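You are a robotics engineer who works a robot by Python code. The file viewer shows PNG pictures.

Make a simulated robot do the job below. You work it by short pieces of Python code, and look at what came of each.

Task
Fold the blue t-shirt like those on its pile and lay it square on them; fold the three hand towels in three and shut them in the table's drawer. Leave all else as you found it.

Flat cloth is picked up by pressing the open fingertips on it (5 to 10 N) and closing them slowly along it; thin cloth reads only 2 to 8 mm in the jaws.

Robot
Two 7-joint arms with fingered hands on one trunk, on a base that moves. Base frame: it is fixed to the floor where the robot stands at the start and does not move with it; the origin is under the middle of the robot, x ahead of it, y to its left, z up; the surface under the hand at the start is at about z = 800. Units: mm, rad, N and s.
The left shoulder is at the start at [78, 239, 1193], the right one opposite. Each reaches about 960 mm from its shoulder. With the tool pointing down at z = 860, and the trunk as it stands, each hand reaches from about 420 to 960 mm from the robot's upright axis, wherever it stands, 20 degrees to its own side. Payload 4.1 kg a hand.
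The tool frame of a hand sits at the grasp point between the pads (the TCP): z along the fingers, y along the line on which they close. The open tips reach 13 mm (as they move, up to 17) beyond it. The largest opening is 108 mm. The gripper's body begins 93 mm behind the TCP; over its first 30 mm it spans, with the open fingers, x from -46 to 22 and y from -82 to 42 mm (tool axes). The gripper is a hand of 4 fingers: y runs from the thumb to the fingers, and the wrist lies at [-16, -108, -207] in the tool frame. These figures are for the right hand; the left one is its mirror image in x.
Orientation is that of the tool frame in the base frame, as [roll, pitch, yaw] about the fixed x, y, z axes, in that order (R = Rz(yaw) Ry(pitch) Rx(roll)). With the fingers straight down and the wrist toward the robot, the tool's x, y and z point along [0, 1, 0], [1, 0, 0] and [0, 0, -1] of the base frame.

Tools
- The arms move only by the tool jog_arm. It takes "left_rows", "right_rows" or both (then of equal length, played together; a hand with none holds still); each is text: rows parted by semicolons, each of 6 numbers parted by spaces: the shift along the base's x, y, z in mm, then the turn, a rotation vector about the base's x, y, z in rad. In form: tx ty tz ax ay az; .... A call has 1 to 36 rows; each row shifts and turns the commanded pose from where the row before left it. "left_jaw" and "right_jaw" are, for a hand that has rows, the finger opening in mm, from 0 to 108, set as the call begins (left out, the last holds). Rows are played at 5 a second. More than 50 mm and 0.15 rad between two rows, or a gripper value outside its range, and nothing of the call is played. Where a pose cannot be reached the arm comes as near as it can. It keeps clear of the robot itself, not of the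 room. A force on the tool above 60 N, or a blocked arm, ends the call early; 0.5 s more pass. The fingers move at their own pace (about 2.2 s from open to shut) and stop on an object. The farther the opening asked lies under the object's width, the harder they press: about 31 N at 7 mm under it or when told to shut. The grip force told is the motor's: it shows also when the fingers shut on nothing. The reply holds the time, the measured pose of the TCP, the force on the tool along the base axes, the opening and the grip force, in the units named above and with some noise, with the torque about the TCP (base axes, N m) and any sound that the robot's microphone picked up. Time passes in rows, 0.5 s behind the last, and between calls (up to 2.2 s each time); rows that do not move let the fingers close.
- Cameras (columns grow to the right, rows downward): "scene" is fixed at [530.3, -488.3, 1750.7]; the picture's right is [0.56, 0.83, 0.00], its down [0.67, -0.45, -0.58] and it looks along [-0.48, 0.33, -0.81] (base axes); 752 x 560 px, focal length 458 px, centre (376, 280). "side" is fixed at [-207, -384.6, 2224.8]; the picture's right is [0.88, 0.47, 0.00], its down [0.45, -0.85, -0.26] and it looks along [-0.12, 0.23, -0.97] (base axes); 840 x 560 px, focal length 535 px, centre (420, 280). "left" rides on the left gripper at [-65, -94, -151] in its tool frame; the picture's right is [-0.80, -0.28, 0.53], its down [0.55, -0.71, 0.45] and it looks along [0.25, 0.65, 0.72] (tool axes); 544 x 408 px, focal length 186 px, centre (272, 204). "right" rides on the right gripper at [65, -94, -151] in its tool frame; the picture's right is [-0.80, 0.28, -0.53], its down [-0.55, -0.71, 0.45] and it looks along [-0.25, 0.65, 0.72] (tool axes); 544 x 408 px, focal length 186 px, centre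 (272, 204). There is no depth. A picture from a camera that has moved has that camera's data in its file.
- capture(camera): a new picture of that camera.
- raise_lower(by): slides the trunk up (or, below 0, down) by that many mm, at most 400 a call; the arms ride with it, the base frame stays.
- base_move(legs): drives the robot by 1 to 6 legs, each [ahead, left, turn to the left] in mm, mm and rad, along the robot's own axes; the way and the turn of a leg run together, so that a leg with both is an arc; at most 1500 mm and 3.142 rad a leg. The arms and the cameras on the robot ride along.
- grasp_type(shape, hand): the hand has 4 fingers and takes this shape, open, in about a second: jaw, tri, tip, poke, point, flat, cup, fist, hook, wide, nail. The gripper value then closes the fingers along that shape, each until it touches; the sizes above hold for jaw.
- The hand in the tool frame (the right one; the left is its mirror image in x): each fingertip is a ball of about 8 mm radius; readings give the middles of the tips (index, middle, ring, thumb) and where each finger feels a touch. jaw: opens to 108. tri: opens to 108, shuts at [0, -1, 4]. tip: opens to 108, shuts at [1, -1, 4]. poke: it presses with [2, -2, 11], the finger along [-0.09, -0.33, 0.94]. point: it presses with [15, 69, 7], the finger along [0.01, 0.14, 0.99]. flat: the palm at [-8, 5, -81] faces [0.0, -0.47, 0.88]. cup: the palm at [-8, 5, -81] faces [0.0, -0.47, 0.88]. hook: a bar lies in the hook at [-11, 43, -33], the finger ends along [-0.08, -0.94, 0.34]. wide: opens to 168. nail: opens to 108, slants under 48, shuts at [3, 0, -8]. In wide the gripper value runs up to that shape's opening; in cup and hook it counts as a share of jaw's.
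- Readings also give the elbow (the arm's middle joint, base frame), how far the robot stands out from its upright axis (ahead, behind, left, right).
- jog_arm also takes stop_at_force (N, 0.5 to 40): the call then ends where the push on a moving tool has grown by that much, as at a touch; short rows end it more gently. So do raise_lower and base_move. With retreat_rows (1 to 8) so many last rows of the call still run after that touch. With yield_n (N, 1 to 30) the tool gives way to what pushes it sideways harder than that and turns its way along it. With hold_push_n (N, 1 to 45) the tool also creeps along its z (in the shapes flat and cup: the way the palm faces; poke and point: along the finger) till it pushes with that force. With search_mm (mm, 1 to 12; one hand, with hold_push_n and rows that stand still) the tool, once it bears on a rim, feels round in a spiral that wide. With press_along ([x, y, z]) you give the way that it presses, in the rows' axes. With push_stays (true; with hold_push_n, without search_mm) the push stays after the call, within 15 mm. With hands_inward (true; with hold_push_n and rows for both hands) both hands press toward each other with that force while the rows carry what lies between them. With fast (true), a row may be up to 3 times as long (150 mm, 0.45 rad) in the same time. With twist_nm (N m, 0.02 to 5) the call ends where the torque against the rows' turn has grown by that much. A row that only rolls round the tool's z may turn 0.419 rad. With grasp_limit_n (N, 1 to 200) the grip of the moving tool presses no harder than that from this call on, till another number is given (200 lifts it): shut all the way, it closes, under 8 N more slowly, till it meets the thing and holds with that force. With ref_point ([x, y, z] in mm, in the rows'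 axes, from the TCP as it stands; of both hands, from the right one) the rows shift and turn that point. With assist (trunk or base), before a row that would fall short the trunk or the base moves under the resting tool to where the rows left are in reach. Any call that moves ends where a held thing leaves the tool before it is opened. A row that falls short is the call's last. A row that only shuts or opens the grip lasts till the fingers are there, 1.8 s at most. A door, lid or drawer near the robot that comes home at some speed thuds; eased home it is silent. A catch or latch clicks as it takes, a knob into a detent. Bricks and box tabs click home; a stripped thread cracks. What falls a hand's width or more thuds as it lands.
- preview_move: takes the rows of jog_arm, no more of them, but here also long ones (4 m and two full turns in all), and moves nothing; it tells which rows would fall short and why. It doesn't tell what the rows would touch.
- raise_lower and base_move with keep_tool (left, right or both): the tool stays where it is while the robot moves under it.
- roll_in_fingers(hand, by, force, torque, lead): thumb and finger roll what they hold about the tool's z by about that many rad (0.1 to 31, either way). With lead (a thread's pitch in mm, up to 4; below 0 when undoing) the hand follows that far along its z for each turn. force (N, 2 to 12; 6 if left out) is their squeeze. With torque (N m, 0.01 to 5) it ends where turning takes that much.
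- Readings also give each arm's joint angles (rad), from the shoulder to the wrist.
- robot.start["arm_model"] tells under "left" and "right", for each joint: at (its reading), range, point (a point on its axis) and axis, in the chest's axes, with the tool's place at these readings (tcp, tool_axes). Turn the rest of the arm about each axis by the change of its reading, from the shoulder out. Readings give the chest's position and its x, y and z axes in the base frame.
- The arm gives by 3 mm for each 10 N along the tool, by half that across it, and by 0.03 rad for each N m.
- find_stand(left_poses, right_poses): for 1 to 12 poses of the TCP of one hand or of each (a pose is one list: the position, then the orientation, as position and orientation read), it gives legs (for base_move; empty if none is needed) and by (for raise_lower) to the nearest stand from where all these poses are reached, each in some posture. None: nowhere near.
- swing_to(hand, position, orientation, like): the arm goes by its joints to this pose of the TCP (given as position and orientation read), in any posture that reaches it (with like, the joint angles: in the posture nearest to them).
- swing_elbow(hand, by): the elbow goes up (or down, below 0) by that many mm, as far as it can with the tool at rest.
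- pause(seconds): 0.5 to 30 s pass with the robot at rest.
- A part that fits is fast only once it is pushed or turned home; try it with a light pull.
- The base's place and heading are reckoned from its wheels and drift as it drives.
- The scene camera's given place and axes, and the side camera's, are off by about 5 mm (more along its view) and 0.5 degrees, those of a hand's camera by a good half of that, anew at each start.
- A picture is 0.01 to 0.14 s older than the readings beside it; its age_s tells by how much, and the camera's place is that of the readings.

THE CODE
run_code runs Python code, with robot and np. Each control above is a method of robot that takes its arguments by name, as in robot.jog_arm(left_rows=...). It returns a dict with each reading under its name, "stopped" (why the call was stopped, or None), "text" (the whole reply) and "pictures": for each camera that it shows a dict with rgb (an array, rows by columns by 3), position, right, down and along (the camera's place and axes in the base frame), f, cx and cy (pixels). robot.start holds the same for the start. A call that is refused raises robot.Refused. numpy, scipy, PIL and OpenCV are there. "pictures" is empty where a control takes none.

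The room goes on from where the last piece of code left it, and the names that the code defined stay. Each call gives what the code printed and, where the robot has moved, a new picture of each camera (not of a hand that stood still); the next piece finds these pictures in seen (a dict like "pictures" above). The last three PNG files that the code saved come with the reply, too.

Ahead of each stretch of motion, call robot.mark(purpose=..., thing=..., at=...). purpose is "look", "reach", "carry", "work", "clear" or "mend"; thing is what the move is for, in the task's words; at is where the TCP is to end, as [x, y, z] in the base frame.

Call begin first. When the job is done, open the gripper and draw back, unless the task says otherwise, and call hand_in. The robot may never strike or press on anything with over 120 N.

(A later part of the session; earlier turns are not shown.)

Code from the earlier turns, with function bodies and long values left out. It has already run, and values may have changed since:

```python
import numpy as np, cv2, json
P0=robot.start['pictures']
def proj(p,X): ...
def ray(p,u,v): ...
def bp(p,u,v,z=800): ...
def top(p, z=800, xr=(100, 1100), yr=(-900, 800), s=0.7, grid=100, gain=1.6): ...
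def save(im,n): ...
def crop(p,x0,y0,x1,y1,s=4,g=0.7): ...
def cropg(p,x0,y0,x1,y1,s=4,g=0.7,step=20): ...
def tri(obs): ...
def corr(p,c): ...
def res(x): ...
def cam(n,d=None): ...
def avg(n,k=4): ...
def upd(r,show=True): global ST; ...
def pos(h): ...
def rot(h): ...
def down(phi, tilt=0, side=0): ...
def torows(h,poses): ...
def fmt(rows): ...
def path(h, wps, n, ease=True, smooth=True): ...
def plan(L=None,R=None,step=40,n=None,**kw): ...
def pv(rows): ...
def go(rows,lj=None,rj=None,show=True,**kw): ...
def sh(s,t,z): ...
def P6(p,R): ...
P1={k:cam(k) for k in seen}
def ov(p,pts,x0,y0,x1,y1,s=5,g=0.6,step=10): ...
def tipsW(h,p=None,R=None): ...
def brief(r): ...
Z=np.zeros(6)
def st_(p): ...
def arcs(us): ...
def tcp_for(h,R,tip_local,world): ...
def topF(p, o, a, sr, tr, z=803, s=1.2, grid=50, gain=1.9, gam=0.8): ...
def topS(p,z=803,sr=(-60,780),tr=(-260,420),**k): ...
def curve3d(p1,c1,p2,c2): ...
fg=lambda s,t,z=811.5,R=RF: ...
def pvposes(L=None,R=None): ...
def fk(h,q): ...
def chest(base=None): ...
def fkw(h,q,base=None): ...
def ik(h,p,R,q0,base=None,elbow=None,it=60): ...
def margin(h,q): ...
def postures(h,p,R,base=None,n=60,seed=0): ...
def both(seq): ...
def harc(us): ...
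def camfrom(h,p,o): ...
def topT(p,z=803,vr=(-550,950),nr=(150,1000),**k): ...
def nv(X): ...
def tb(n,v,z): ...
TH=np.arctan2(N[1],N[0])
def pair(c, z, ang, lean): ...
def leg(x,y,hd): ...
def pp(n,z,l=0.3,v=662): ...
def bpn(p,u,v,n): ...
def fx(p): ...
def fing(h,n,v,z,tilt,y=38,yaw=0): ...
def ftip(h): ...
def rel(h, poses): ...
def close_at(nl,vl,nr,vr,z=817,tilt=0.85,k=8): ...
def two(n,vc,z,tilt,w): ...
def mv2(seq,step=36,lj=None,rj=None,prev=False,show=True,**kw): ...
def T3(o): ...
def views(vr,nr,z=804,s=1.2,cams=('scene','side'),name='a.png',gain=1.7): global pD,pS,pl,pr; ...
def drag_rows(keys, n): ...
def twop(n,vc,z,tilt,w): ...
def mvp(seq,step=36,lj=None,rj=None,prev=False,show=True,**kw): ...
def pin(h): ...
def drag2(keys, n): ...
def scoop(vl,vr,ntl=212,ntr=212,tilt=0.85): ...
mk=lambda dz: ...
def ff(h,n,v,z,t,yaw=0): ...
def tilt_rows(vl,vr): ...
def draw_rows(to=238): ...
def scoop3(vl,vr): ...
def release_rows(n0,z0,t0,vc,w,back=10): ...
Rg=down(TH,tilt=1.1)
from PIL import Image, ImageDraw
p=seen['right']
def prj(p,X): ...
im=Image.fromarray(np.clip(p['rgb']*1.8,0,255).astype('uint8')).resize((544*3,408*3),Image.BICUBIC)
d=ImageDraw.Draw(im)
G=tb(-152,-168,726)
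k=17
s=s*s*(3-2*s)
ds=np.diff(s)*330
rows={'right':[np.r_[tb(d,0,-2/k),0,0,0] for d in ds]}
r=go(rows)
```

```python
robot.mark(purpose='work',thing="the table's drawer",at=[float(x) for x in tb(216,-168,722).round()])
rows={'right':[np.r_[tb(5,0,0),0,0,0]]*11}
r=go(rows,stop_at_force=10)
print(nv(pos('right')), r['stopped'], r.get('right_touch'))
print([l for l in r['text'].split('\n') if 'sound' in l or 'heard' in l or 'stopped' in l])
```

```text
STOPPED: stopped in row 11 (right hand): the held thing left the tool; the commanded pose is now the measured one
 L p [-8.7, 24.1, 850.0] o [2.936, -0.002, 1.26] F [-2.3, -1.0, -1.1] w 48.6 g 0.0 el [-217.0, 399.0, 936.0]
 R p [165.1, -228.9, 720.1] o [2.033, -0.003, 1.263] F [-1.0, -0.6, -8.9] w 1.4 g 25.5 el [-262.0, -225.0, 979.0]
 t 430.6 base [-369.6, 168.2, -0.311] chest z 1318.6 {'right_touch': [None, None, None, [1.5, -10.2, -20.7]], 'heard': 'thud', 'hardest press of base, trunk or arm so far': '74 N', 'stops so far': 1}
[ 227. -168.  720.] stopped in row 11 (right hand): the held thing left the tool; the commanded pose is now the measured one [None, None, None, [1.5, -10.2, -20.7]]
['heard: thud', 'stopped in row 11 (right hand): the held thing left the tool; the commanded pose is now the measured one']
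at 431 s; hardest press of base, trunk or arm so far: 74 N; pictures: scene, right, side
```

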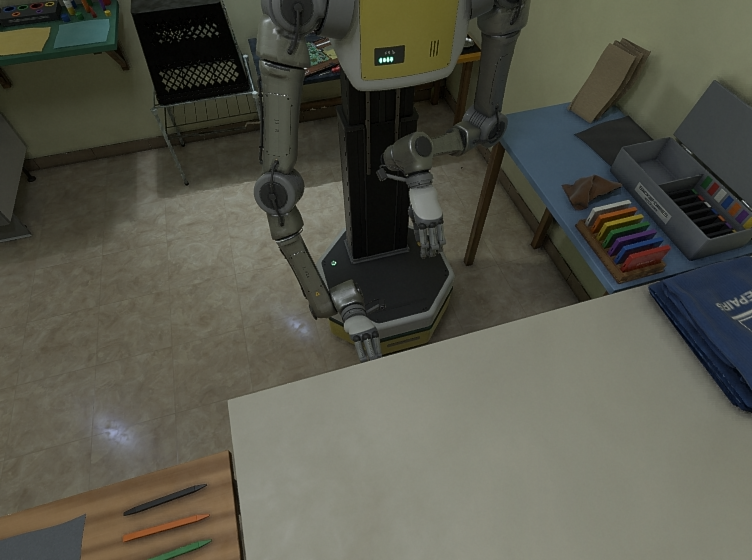

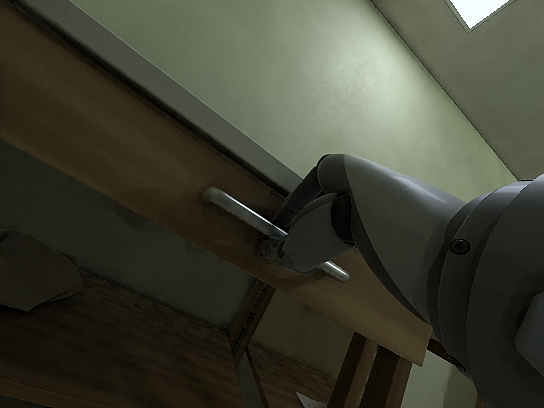

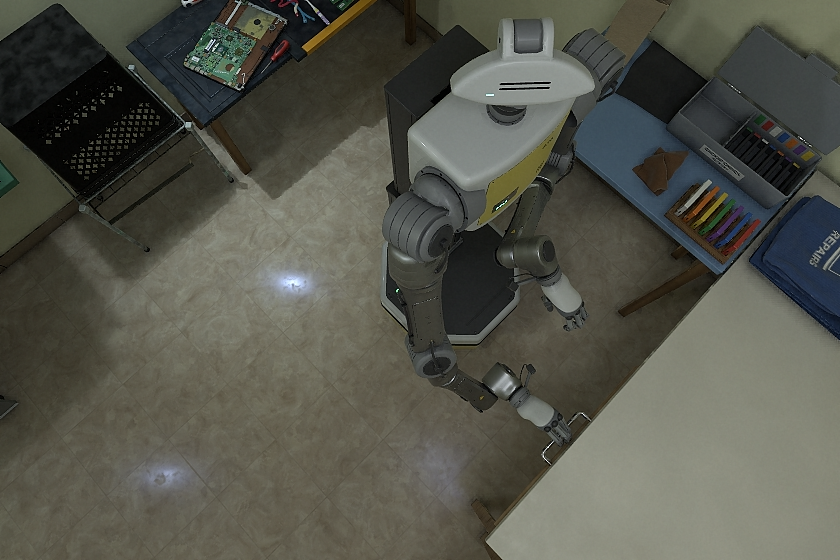

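```python
print(type(P0), list(P0.keys()) if isinstance(P0,dict) else None)
s0=robot.start['pictures']['side']['rgb']
s1=np.mean([robot.capture(camera='side')['pictures']['side']['rgb'].astype(float) for _ in range(3)],0)
def cr(a,box=(460,360,660,560),k=4):
    return np.array(Image.fromarray(np.clip(a*1.6,0,255).astype('uint8')).crop(box).resize(((box[2]-box[0])*k,(box[3]-box[1])*k),Image.BICUBIC))
Image.fromarray(np.hstack([cr(s0.astype(float)),cr(s1)])).save('cmp.png')
```

```text
<class 'dict'> ['scene', 'right', 'left', 'side']
at 431 s; hardest press of base, trunk or arm so far: 74 N; pictures: cmp.png
```

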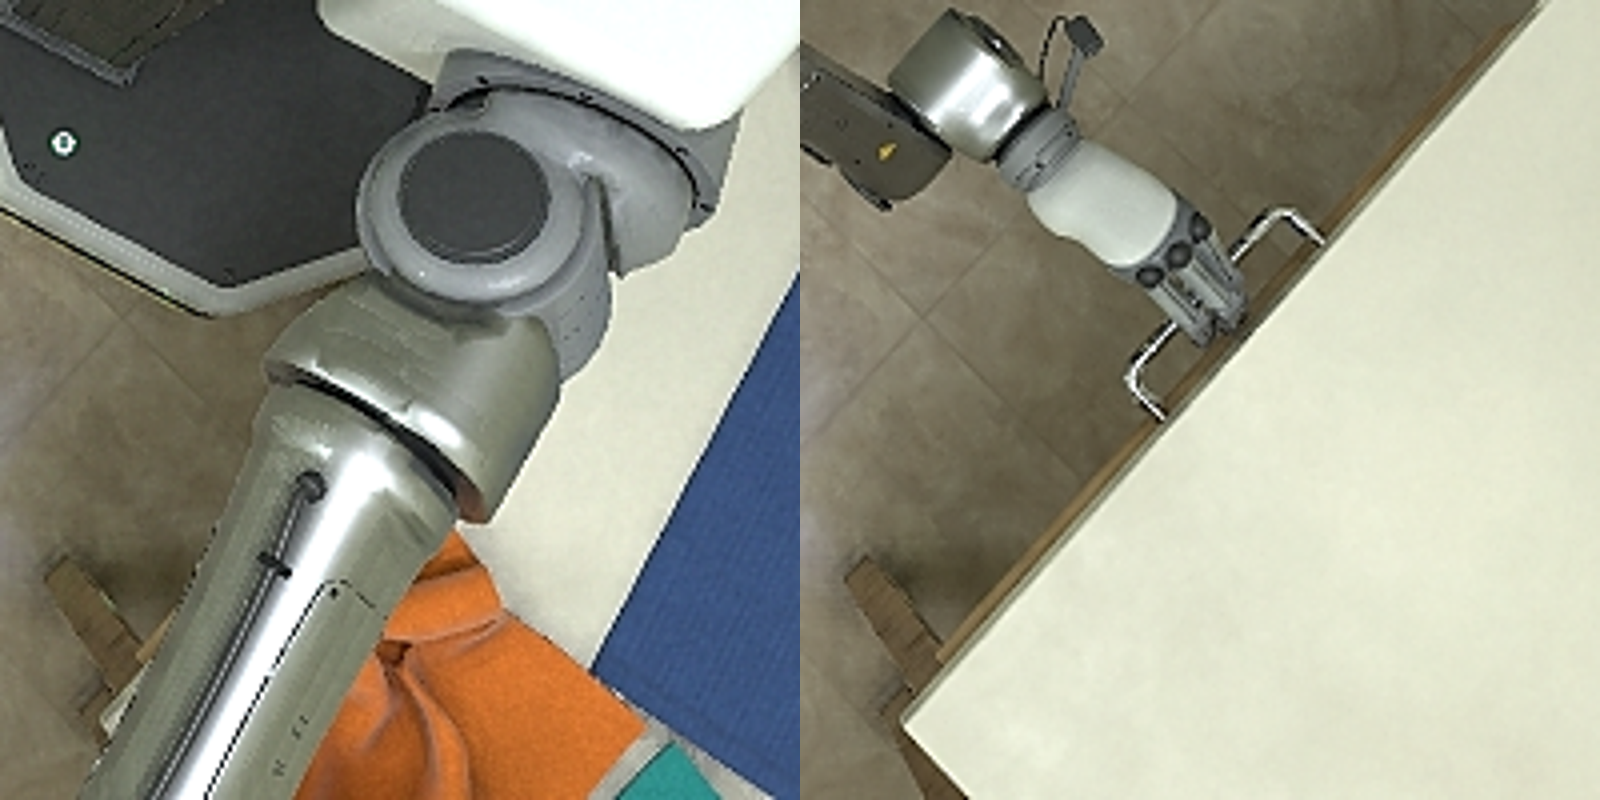

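```python
c=[]
for k,v in list(globals().items()):
    try:
        if isinstance(v,dict):
            if 'rgb' in v and v['rgb'].shape[:2]==(560,840): c.append((k,v['rgb']))
            elif 'side' in v and 'rgb' in v['side']: c.append((k,v['side']['rgb']))
    except Exception as e: pass
print([k for k,_ in c])
import glob,os
print(len(glob.glob('*.png')))
ims=[cr(a.astype(float),k=2) for k,a in c][:12]
while len(ims)%4: ims.append(np.zeros_like(ims[0]))
Image.fromarray(np.vstack([np.hstack(ims[i:i+4]) for i in range(0,len(ims),4)])).save('cmp.png')
```

```text
['seen', 'P0', 'D', 'P1', 'pD', 'P2', 'P3', 'D1']
12
at 431 s; hardest press of base, trunk or arm so far: 74 N; pictures: cmp.png
```

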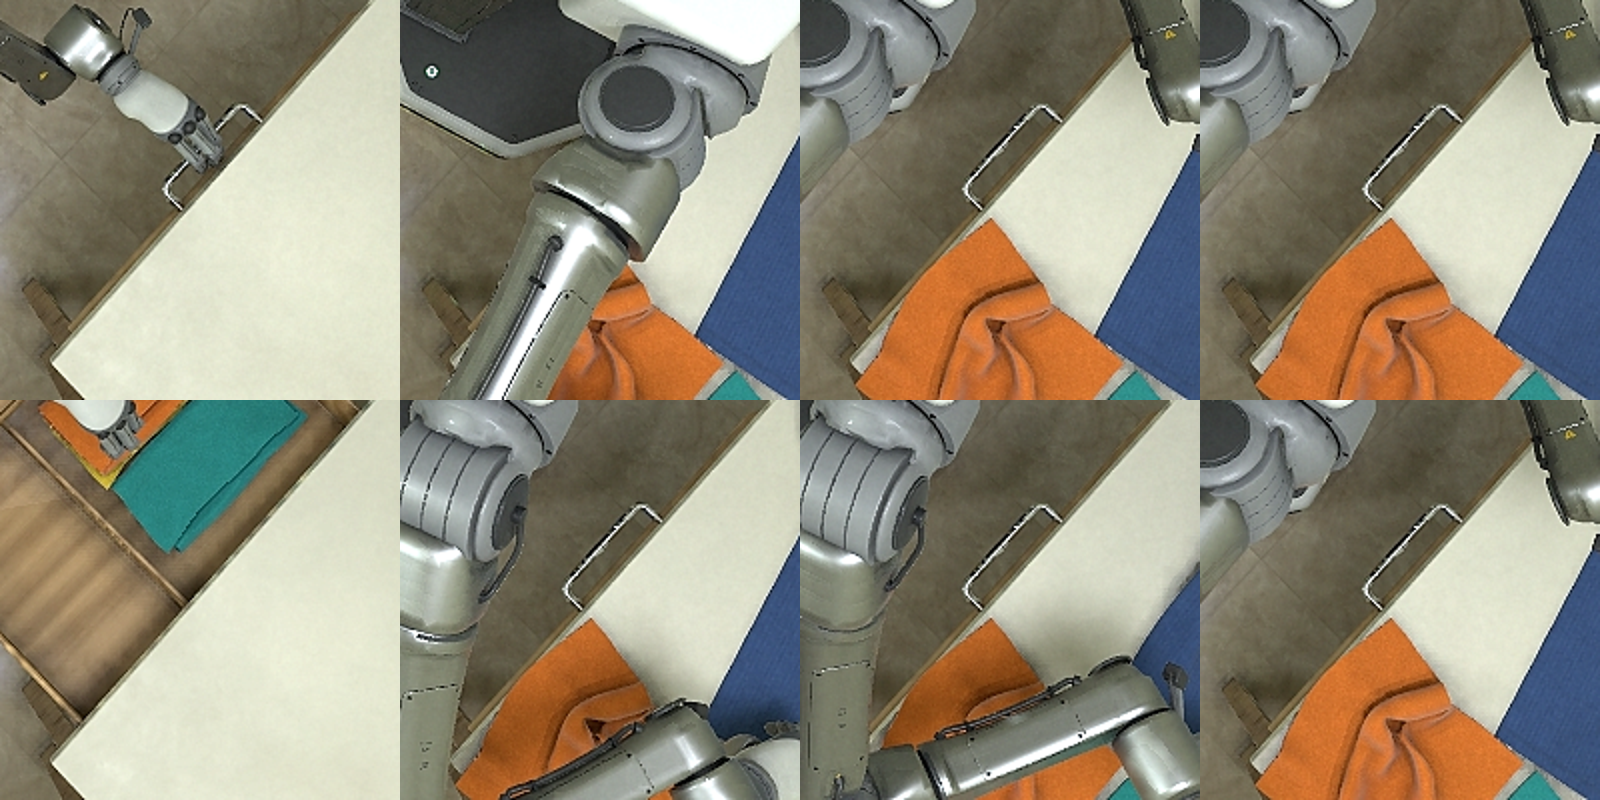

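```python
a=P1['side']['rgb'].astype(float).mean(2); b=s1.mean(2)
for nm,(x0,y0,x1,y1) in {'left post':(575,408,592,421),'right post':(538,448,550,464)}.items():
    best=[]
    for dx in range(-3,4):
        for dy in range(-3,4):
            best.append((np.corrcoef(a[y0:y1,x0:x1].ravel(),b[y0+dy:y1+dy,x0+dx:x1+dx].ravel())[0,1],dx,dy))
    print(nm,sorted(best)[-2:])
end=tb(60,-190,800)
robot.mark(purpose='clear',thing="the table's drawer",at=[float(x) for x in end.round()])
rows={'right':[np.r_[tb(dn,0,dz),0,0,0] for dn,dz in ((-4,1),(-3,1),(-3,1),(-5,2),(-10,4),(-16,7),(-16,7))]}
r=go(rows,rj=30,grasp_limit_n=200)
print(nv(pos('right')), r['stopped'])
if r['stopped'] is None and np.linalg.norm(r['right_contact_force'])<7:
    r=go(plan(R=[(end,down(TH,tilt=0.9))],step=35),rj=70)
    print(nv(pos('right')), r['stopped'])
```

```text
left post [(np.float64(0.6266189927350142), -1, -1), (np.float64(0.9707703754081829), 0, 0)]
right post [(np.float64(0.4957317746886383), 1, 1), (np.float64(0.9810715772782349), 0, 0)]
 L p [-9.4, 24.5, 850.1] o [2.936, -0.002, 1.26] F [-0.9, -2.4, 0.4] w 48.6 g 0.0 el [-217.0, 399.0, 935.0]
 R p [109.0, -211.3, 744.8] o [2.042, -0.002, 1.259] F [-0.5, 0.2, 0.0] w 30.3 g 0.0 el [-328.0, -257.0, 980.0]
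 t 432.6 base [-369.8, 168.3, -0.311] chest z 1318.5 {'hardest press of base, trunk or arm so far': '74 N', 'stops so far': 1}
[ 168. -168.  745.] None
 L p [-9.2, 24.4, 850.1] o [2.936, -0.002, 1.26] F [-1.4, -1.8, -0.3] w 48.6 g 0.1 el [-216.0, 399.0, 936.0]
 R p [-1.1, -199.1, 799.7] o [2.241, 0.001, 1.264] F [-0.3, 0.8, 1.2] w 71.1 g 0.0 el [-453.0, -309.0, 1021.0]
 t 434.6 base [-369.8, 168.3, -0.311] chest z 1318.5 {'hardest press of base, trunk or arm so far': '74 N', 'stops so far': 1}
[  59. -190.  800.] None
at 435 s; hardest press of base, trunk or arm so far: 74 N; pictures: scene, right, side
```

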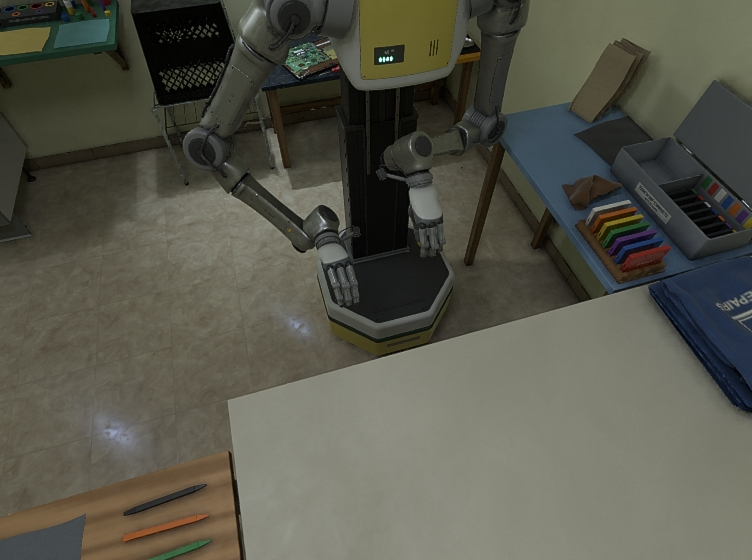

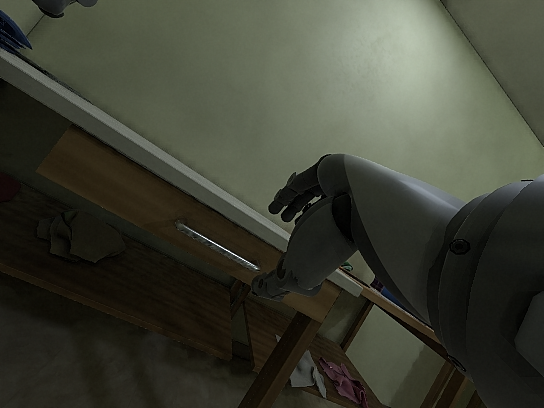

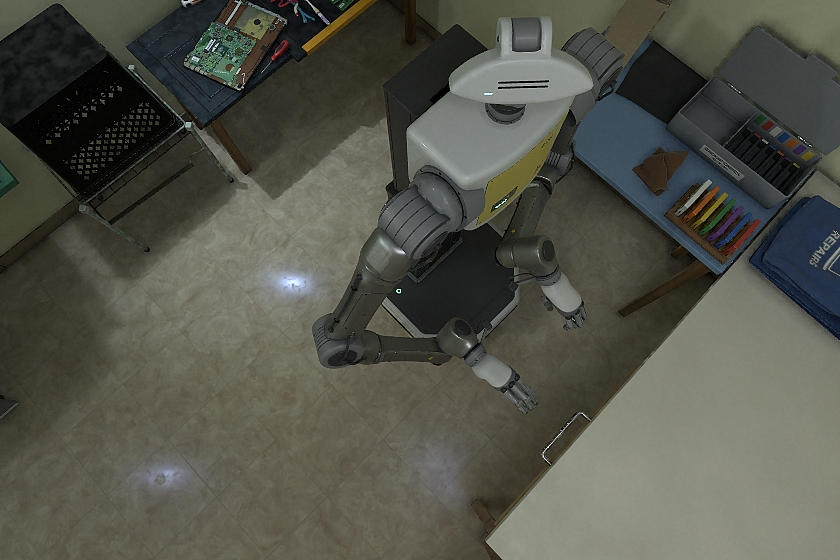

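```python
s2=np.mean([robot.capture(camera='side')['pictures']['side']['rgb'].astype(float) for _ in range(3)],0)
c2=np.mean([robot.capture(camera='scene')['pictures']['scene']['rgb'].astype(float) for _ in range(3)],0)
b=s2.mean(2); x0,y0,x1,y1=538,408,592,466
best=[]
for dx in range(-3,4):
    for dy in range(-3,4):
        best.append((round(np.corrcoef(a[410:445,550:585].ravel(),b[410+dy:445+dy,550+dx:585+dx].ravel())[0,1],3),dx,dy))
print('handle shift',sorted(best)[-2:])
g=lambda x:np.clip(x*1.4,0,255).astype('uint8')
Image.fromarray(np.hstack([g(robot.start['pictures']['scene']['rgb'].astype(float)),g(c2)])).save('f_scene.png')
Image.fromarray(np.hstack([g(robot.start['pictures']['side']['rgb'].astype(float)),g(s2)])).save('f_side.png')
Image.fromarray(g(robot.capture(camera='left')['pictures']['left']['rgb'].astype(float))).resize((1088,816)).save('f_left.png')
```

```text
handle shift [(np.float64(0.806), -1, 1), (np.float64(0.949), 0, 0)]
at 435 s; hardest press of base, trunk or arm so far: 74 N; pictures: f_scene.png, f_side.png, f_left.png
```

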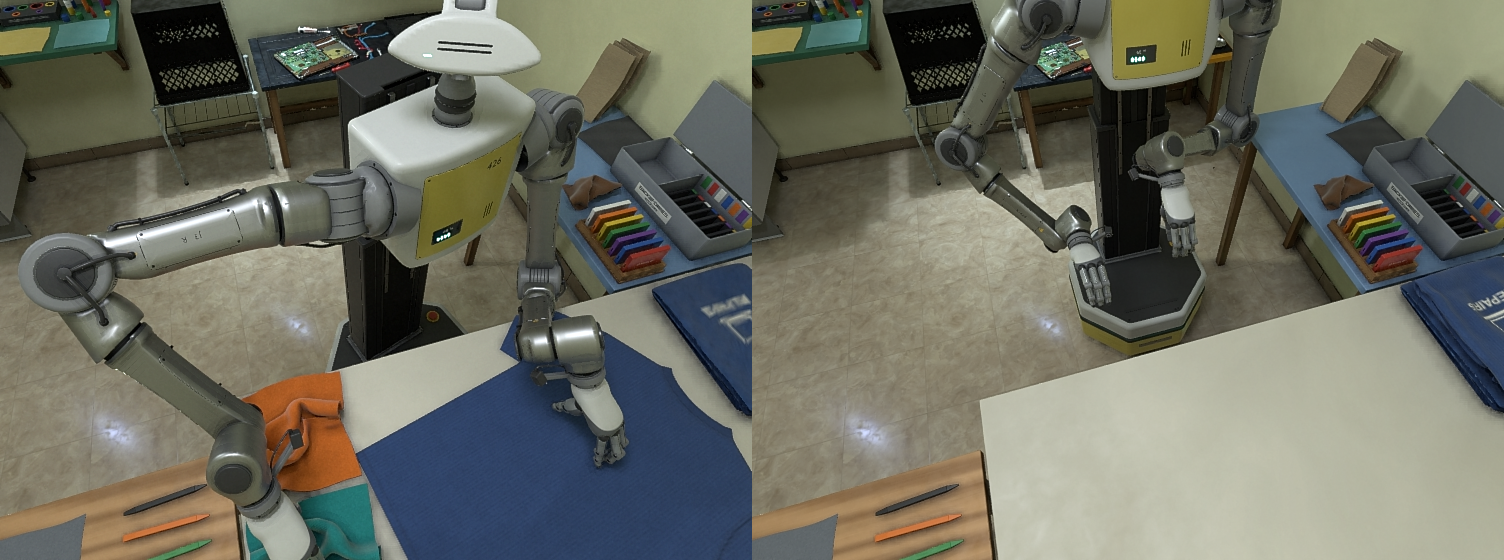

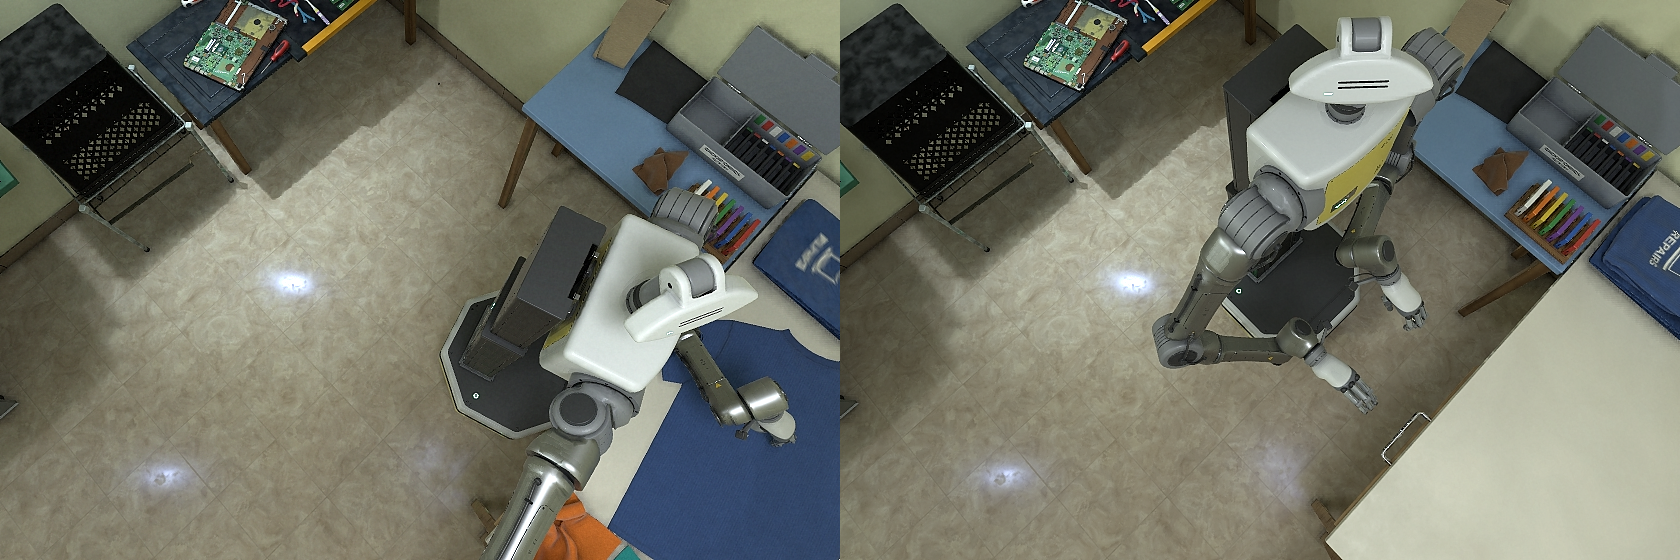

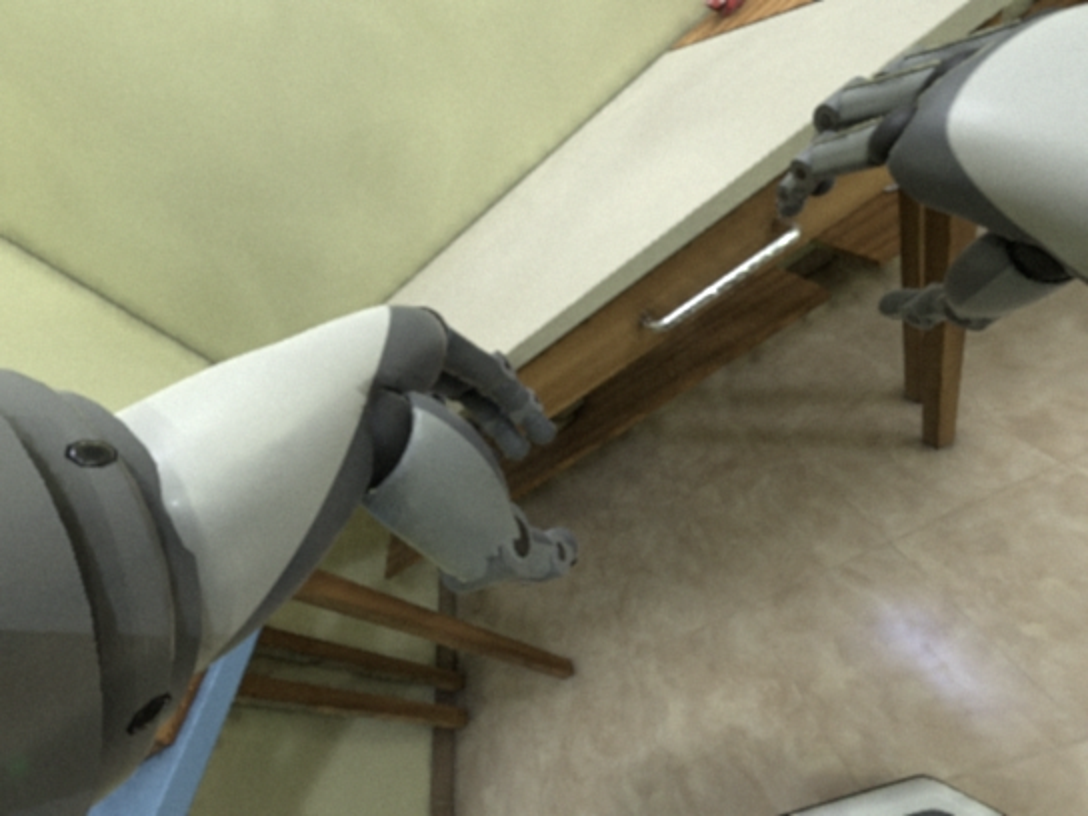

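Request:
hand_in()

```text
Handed in.
```

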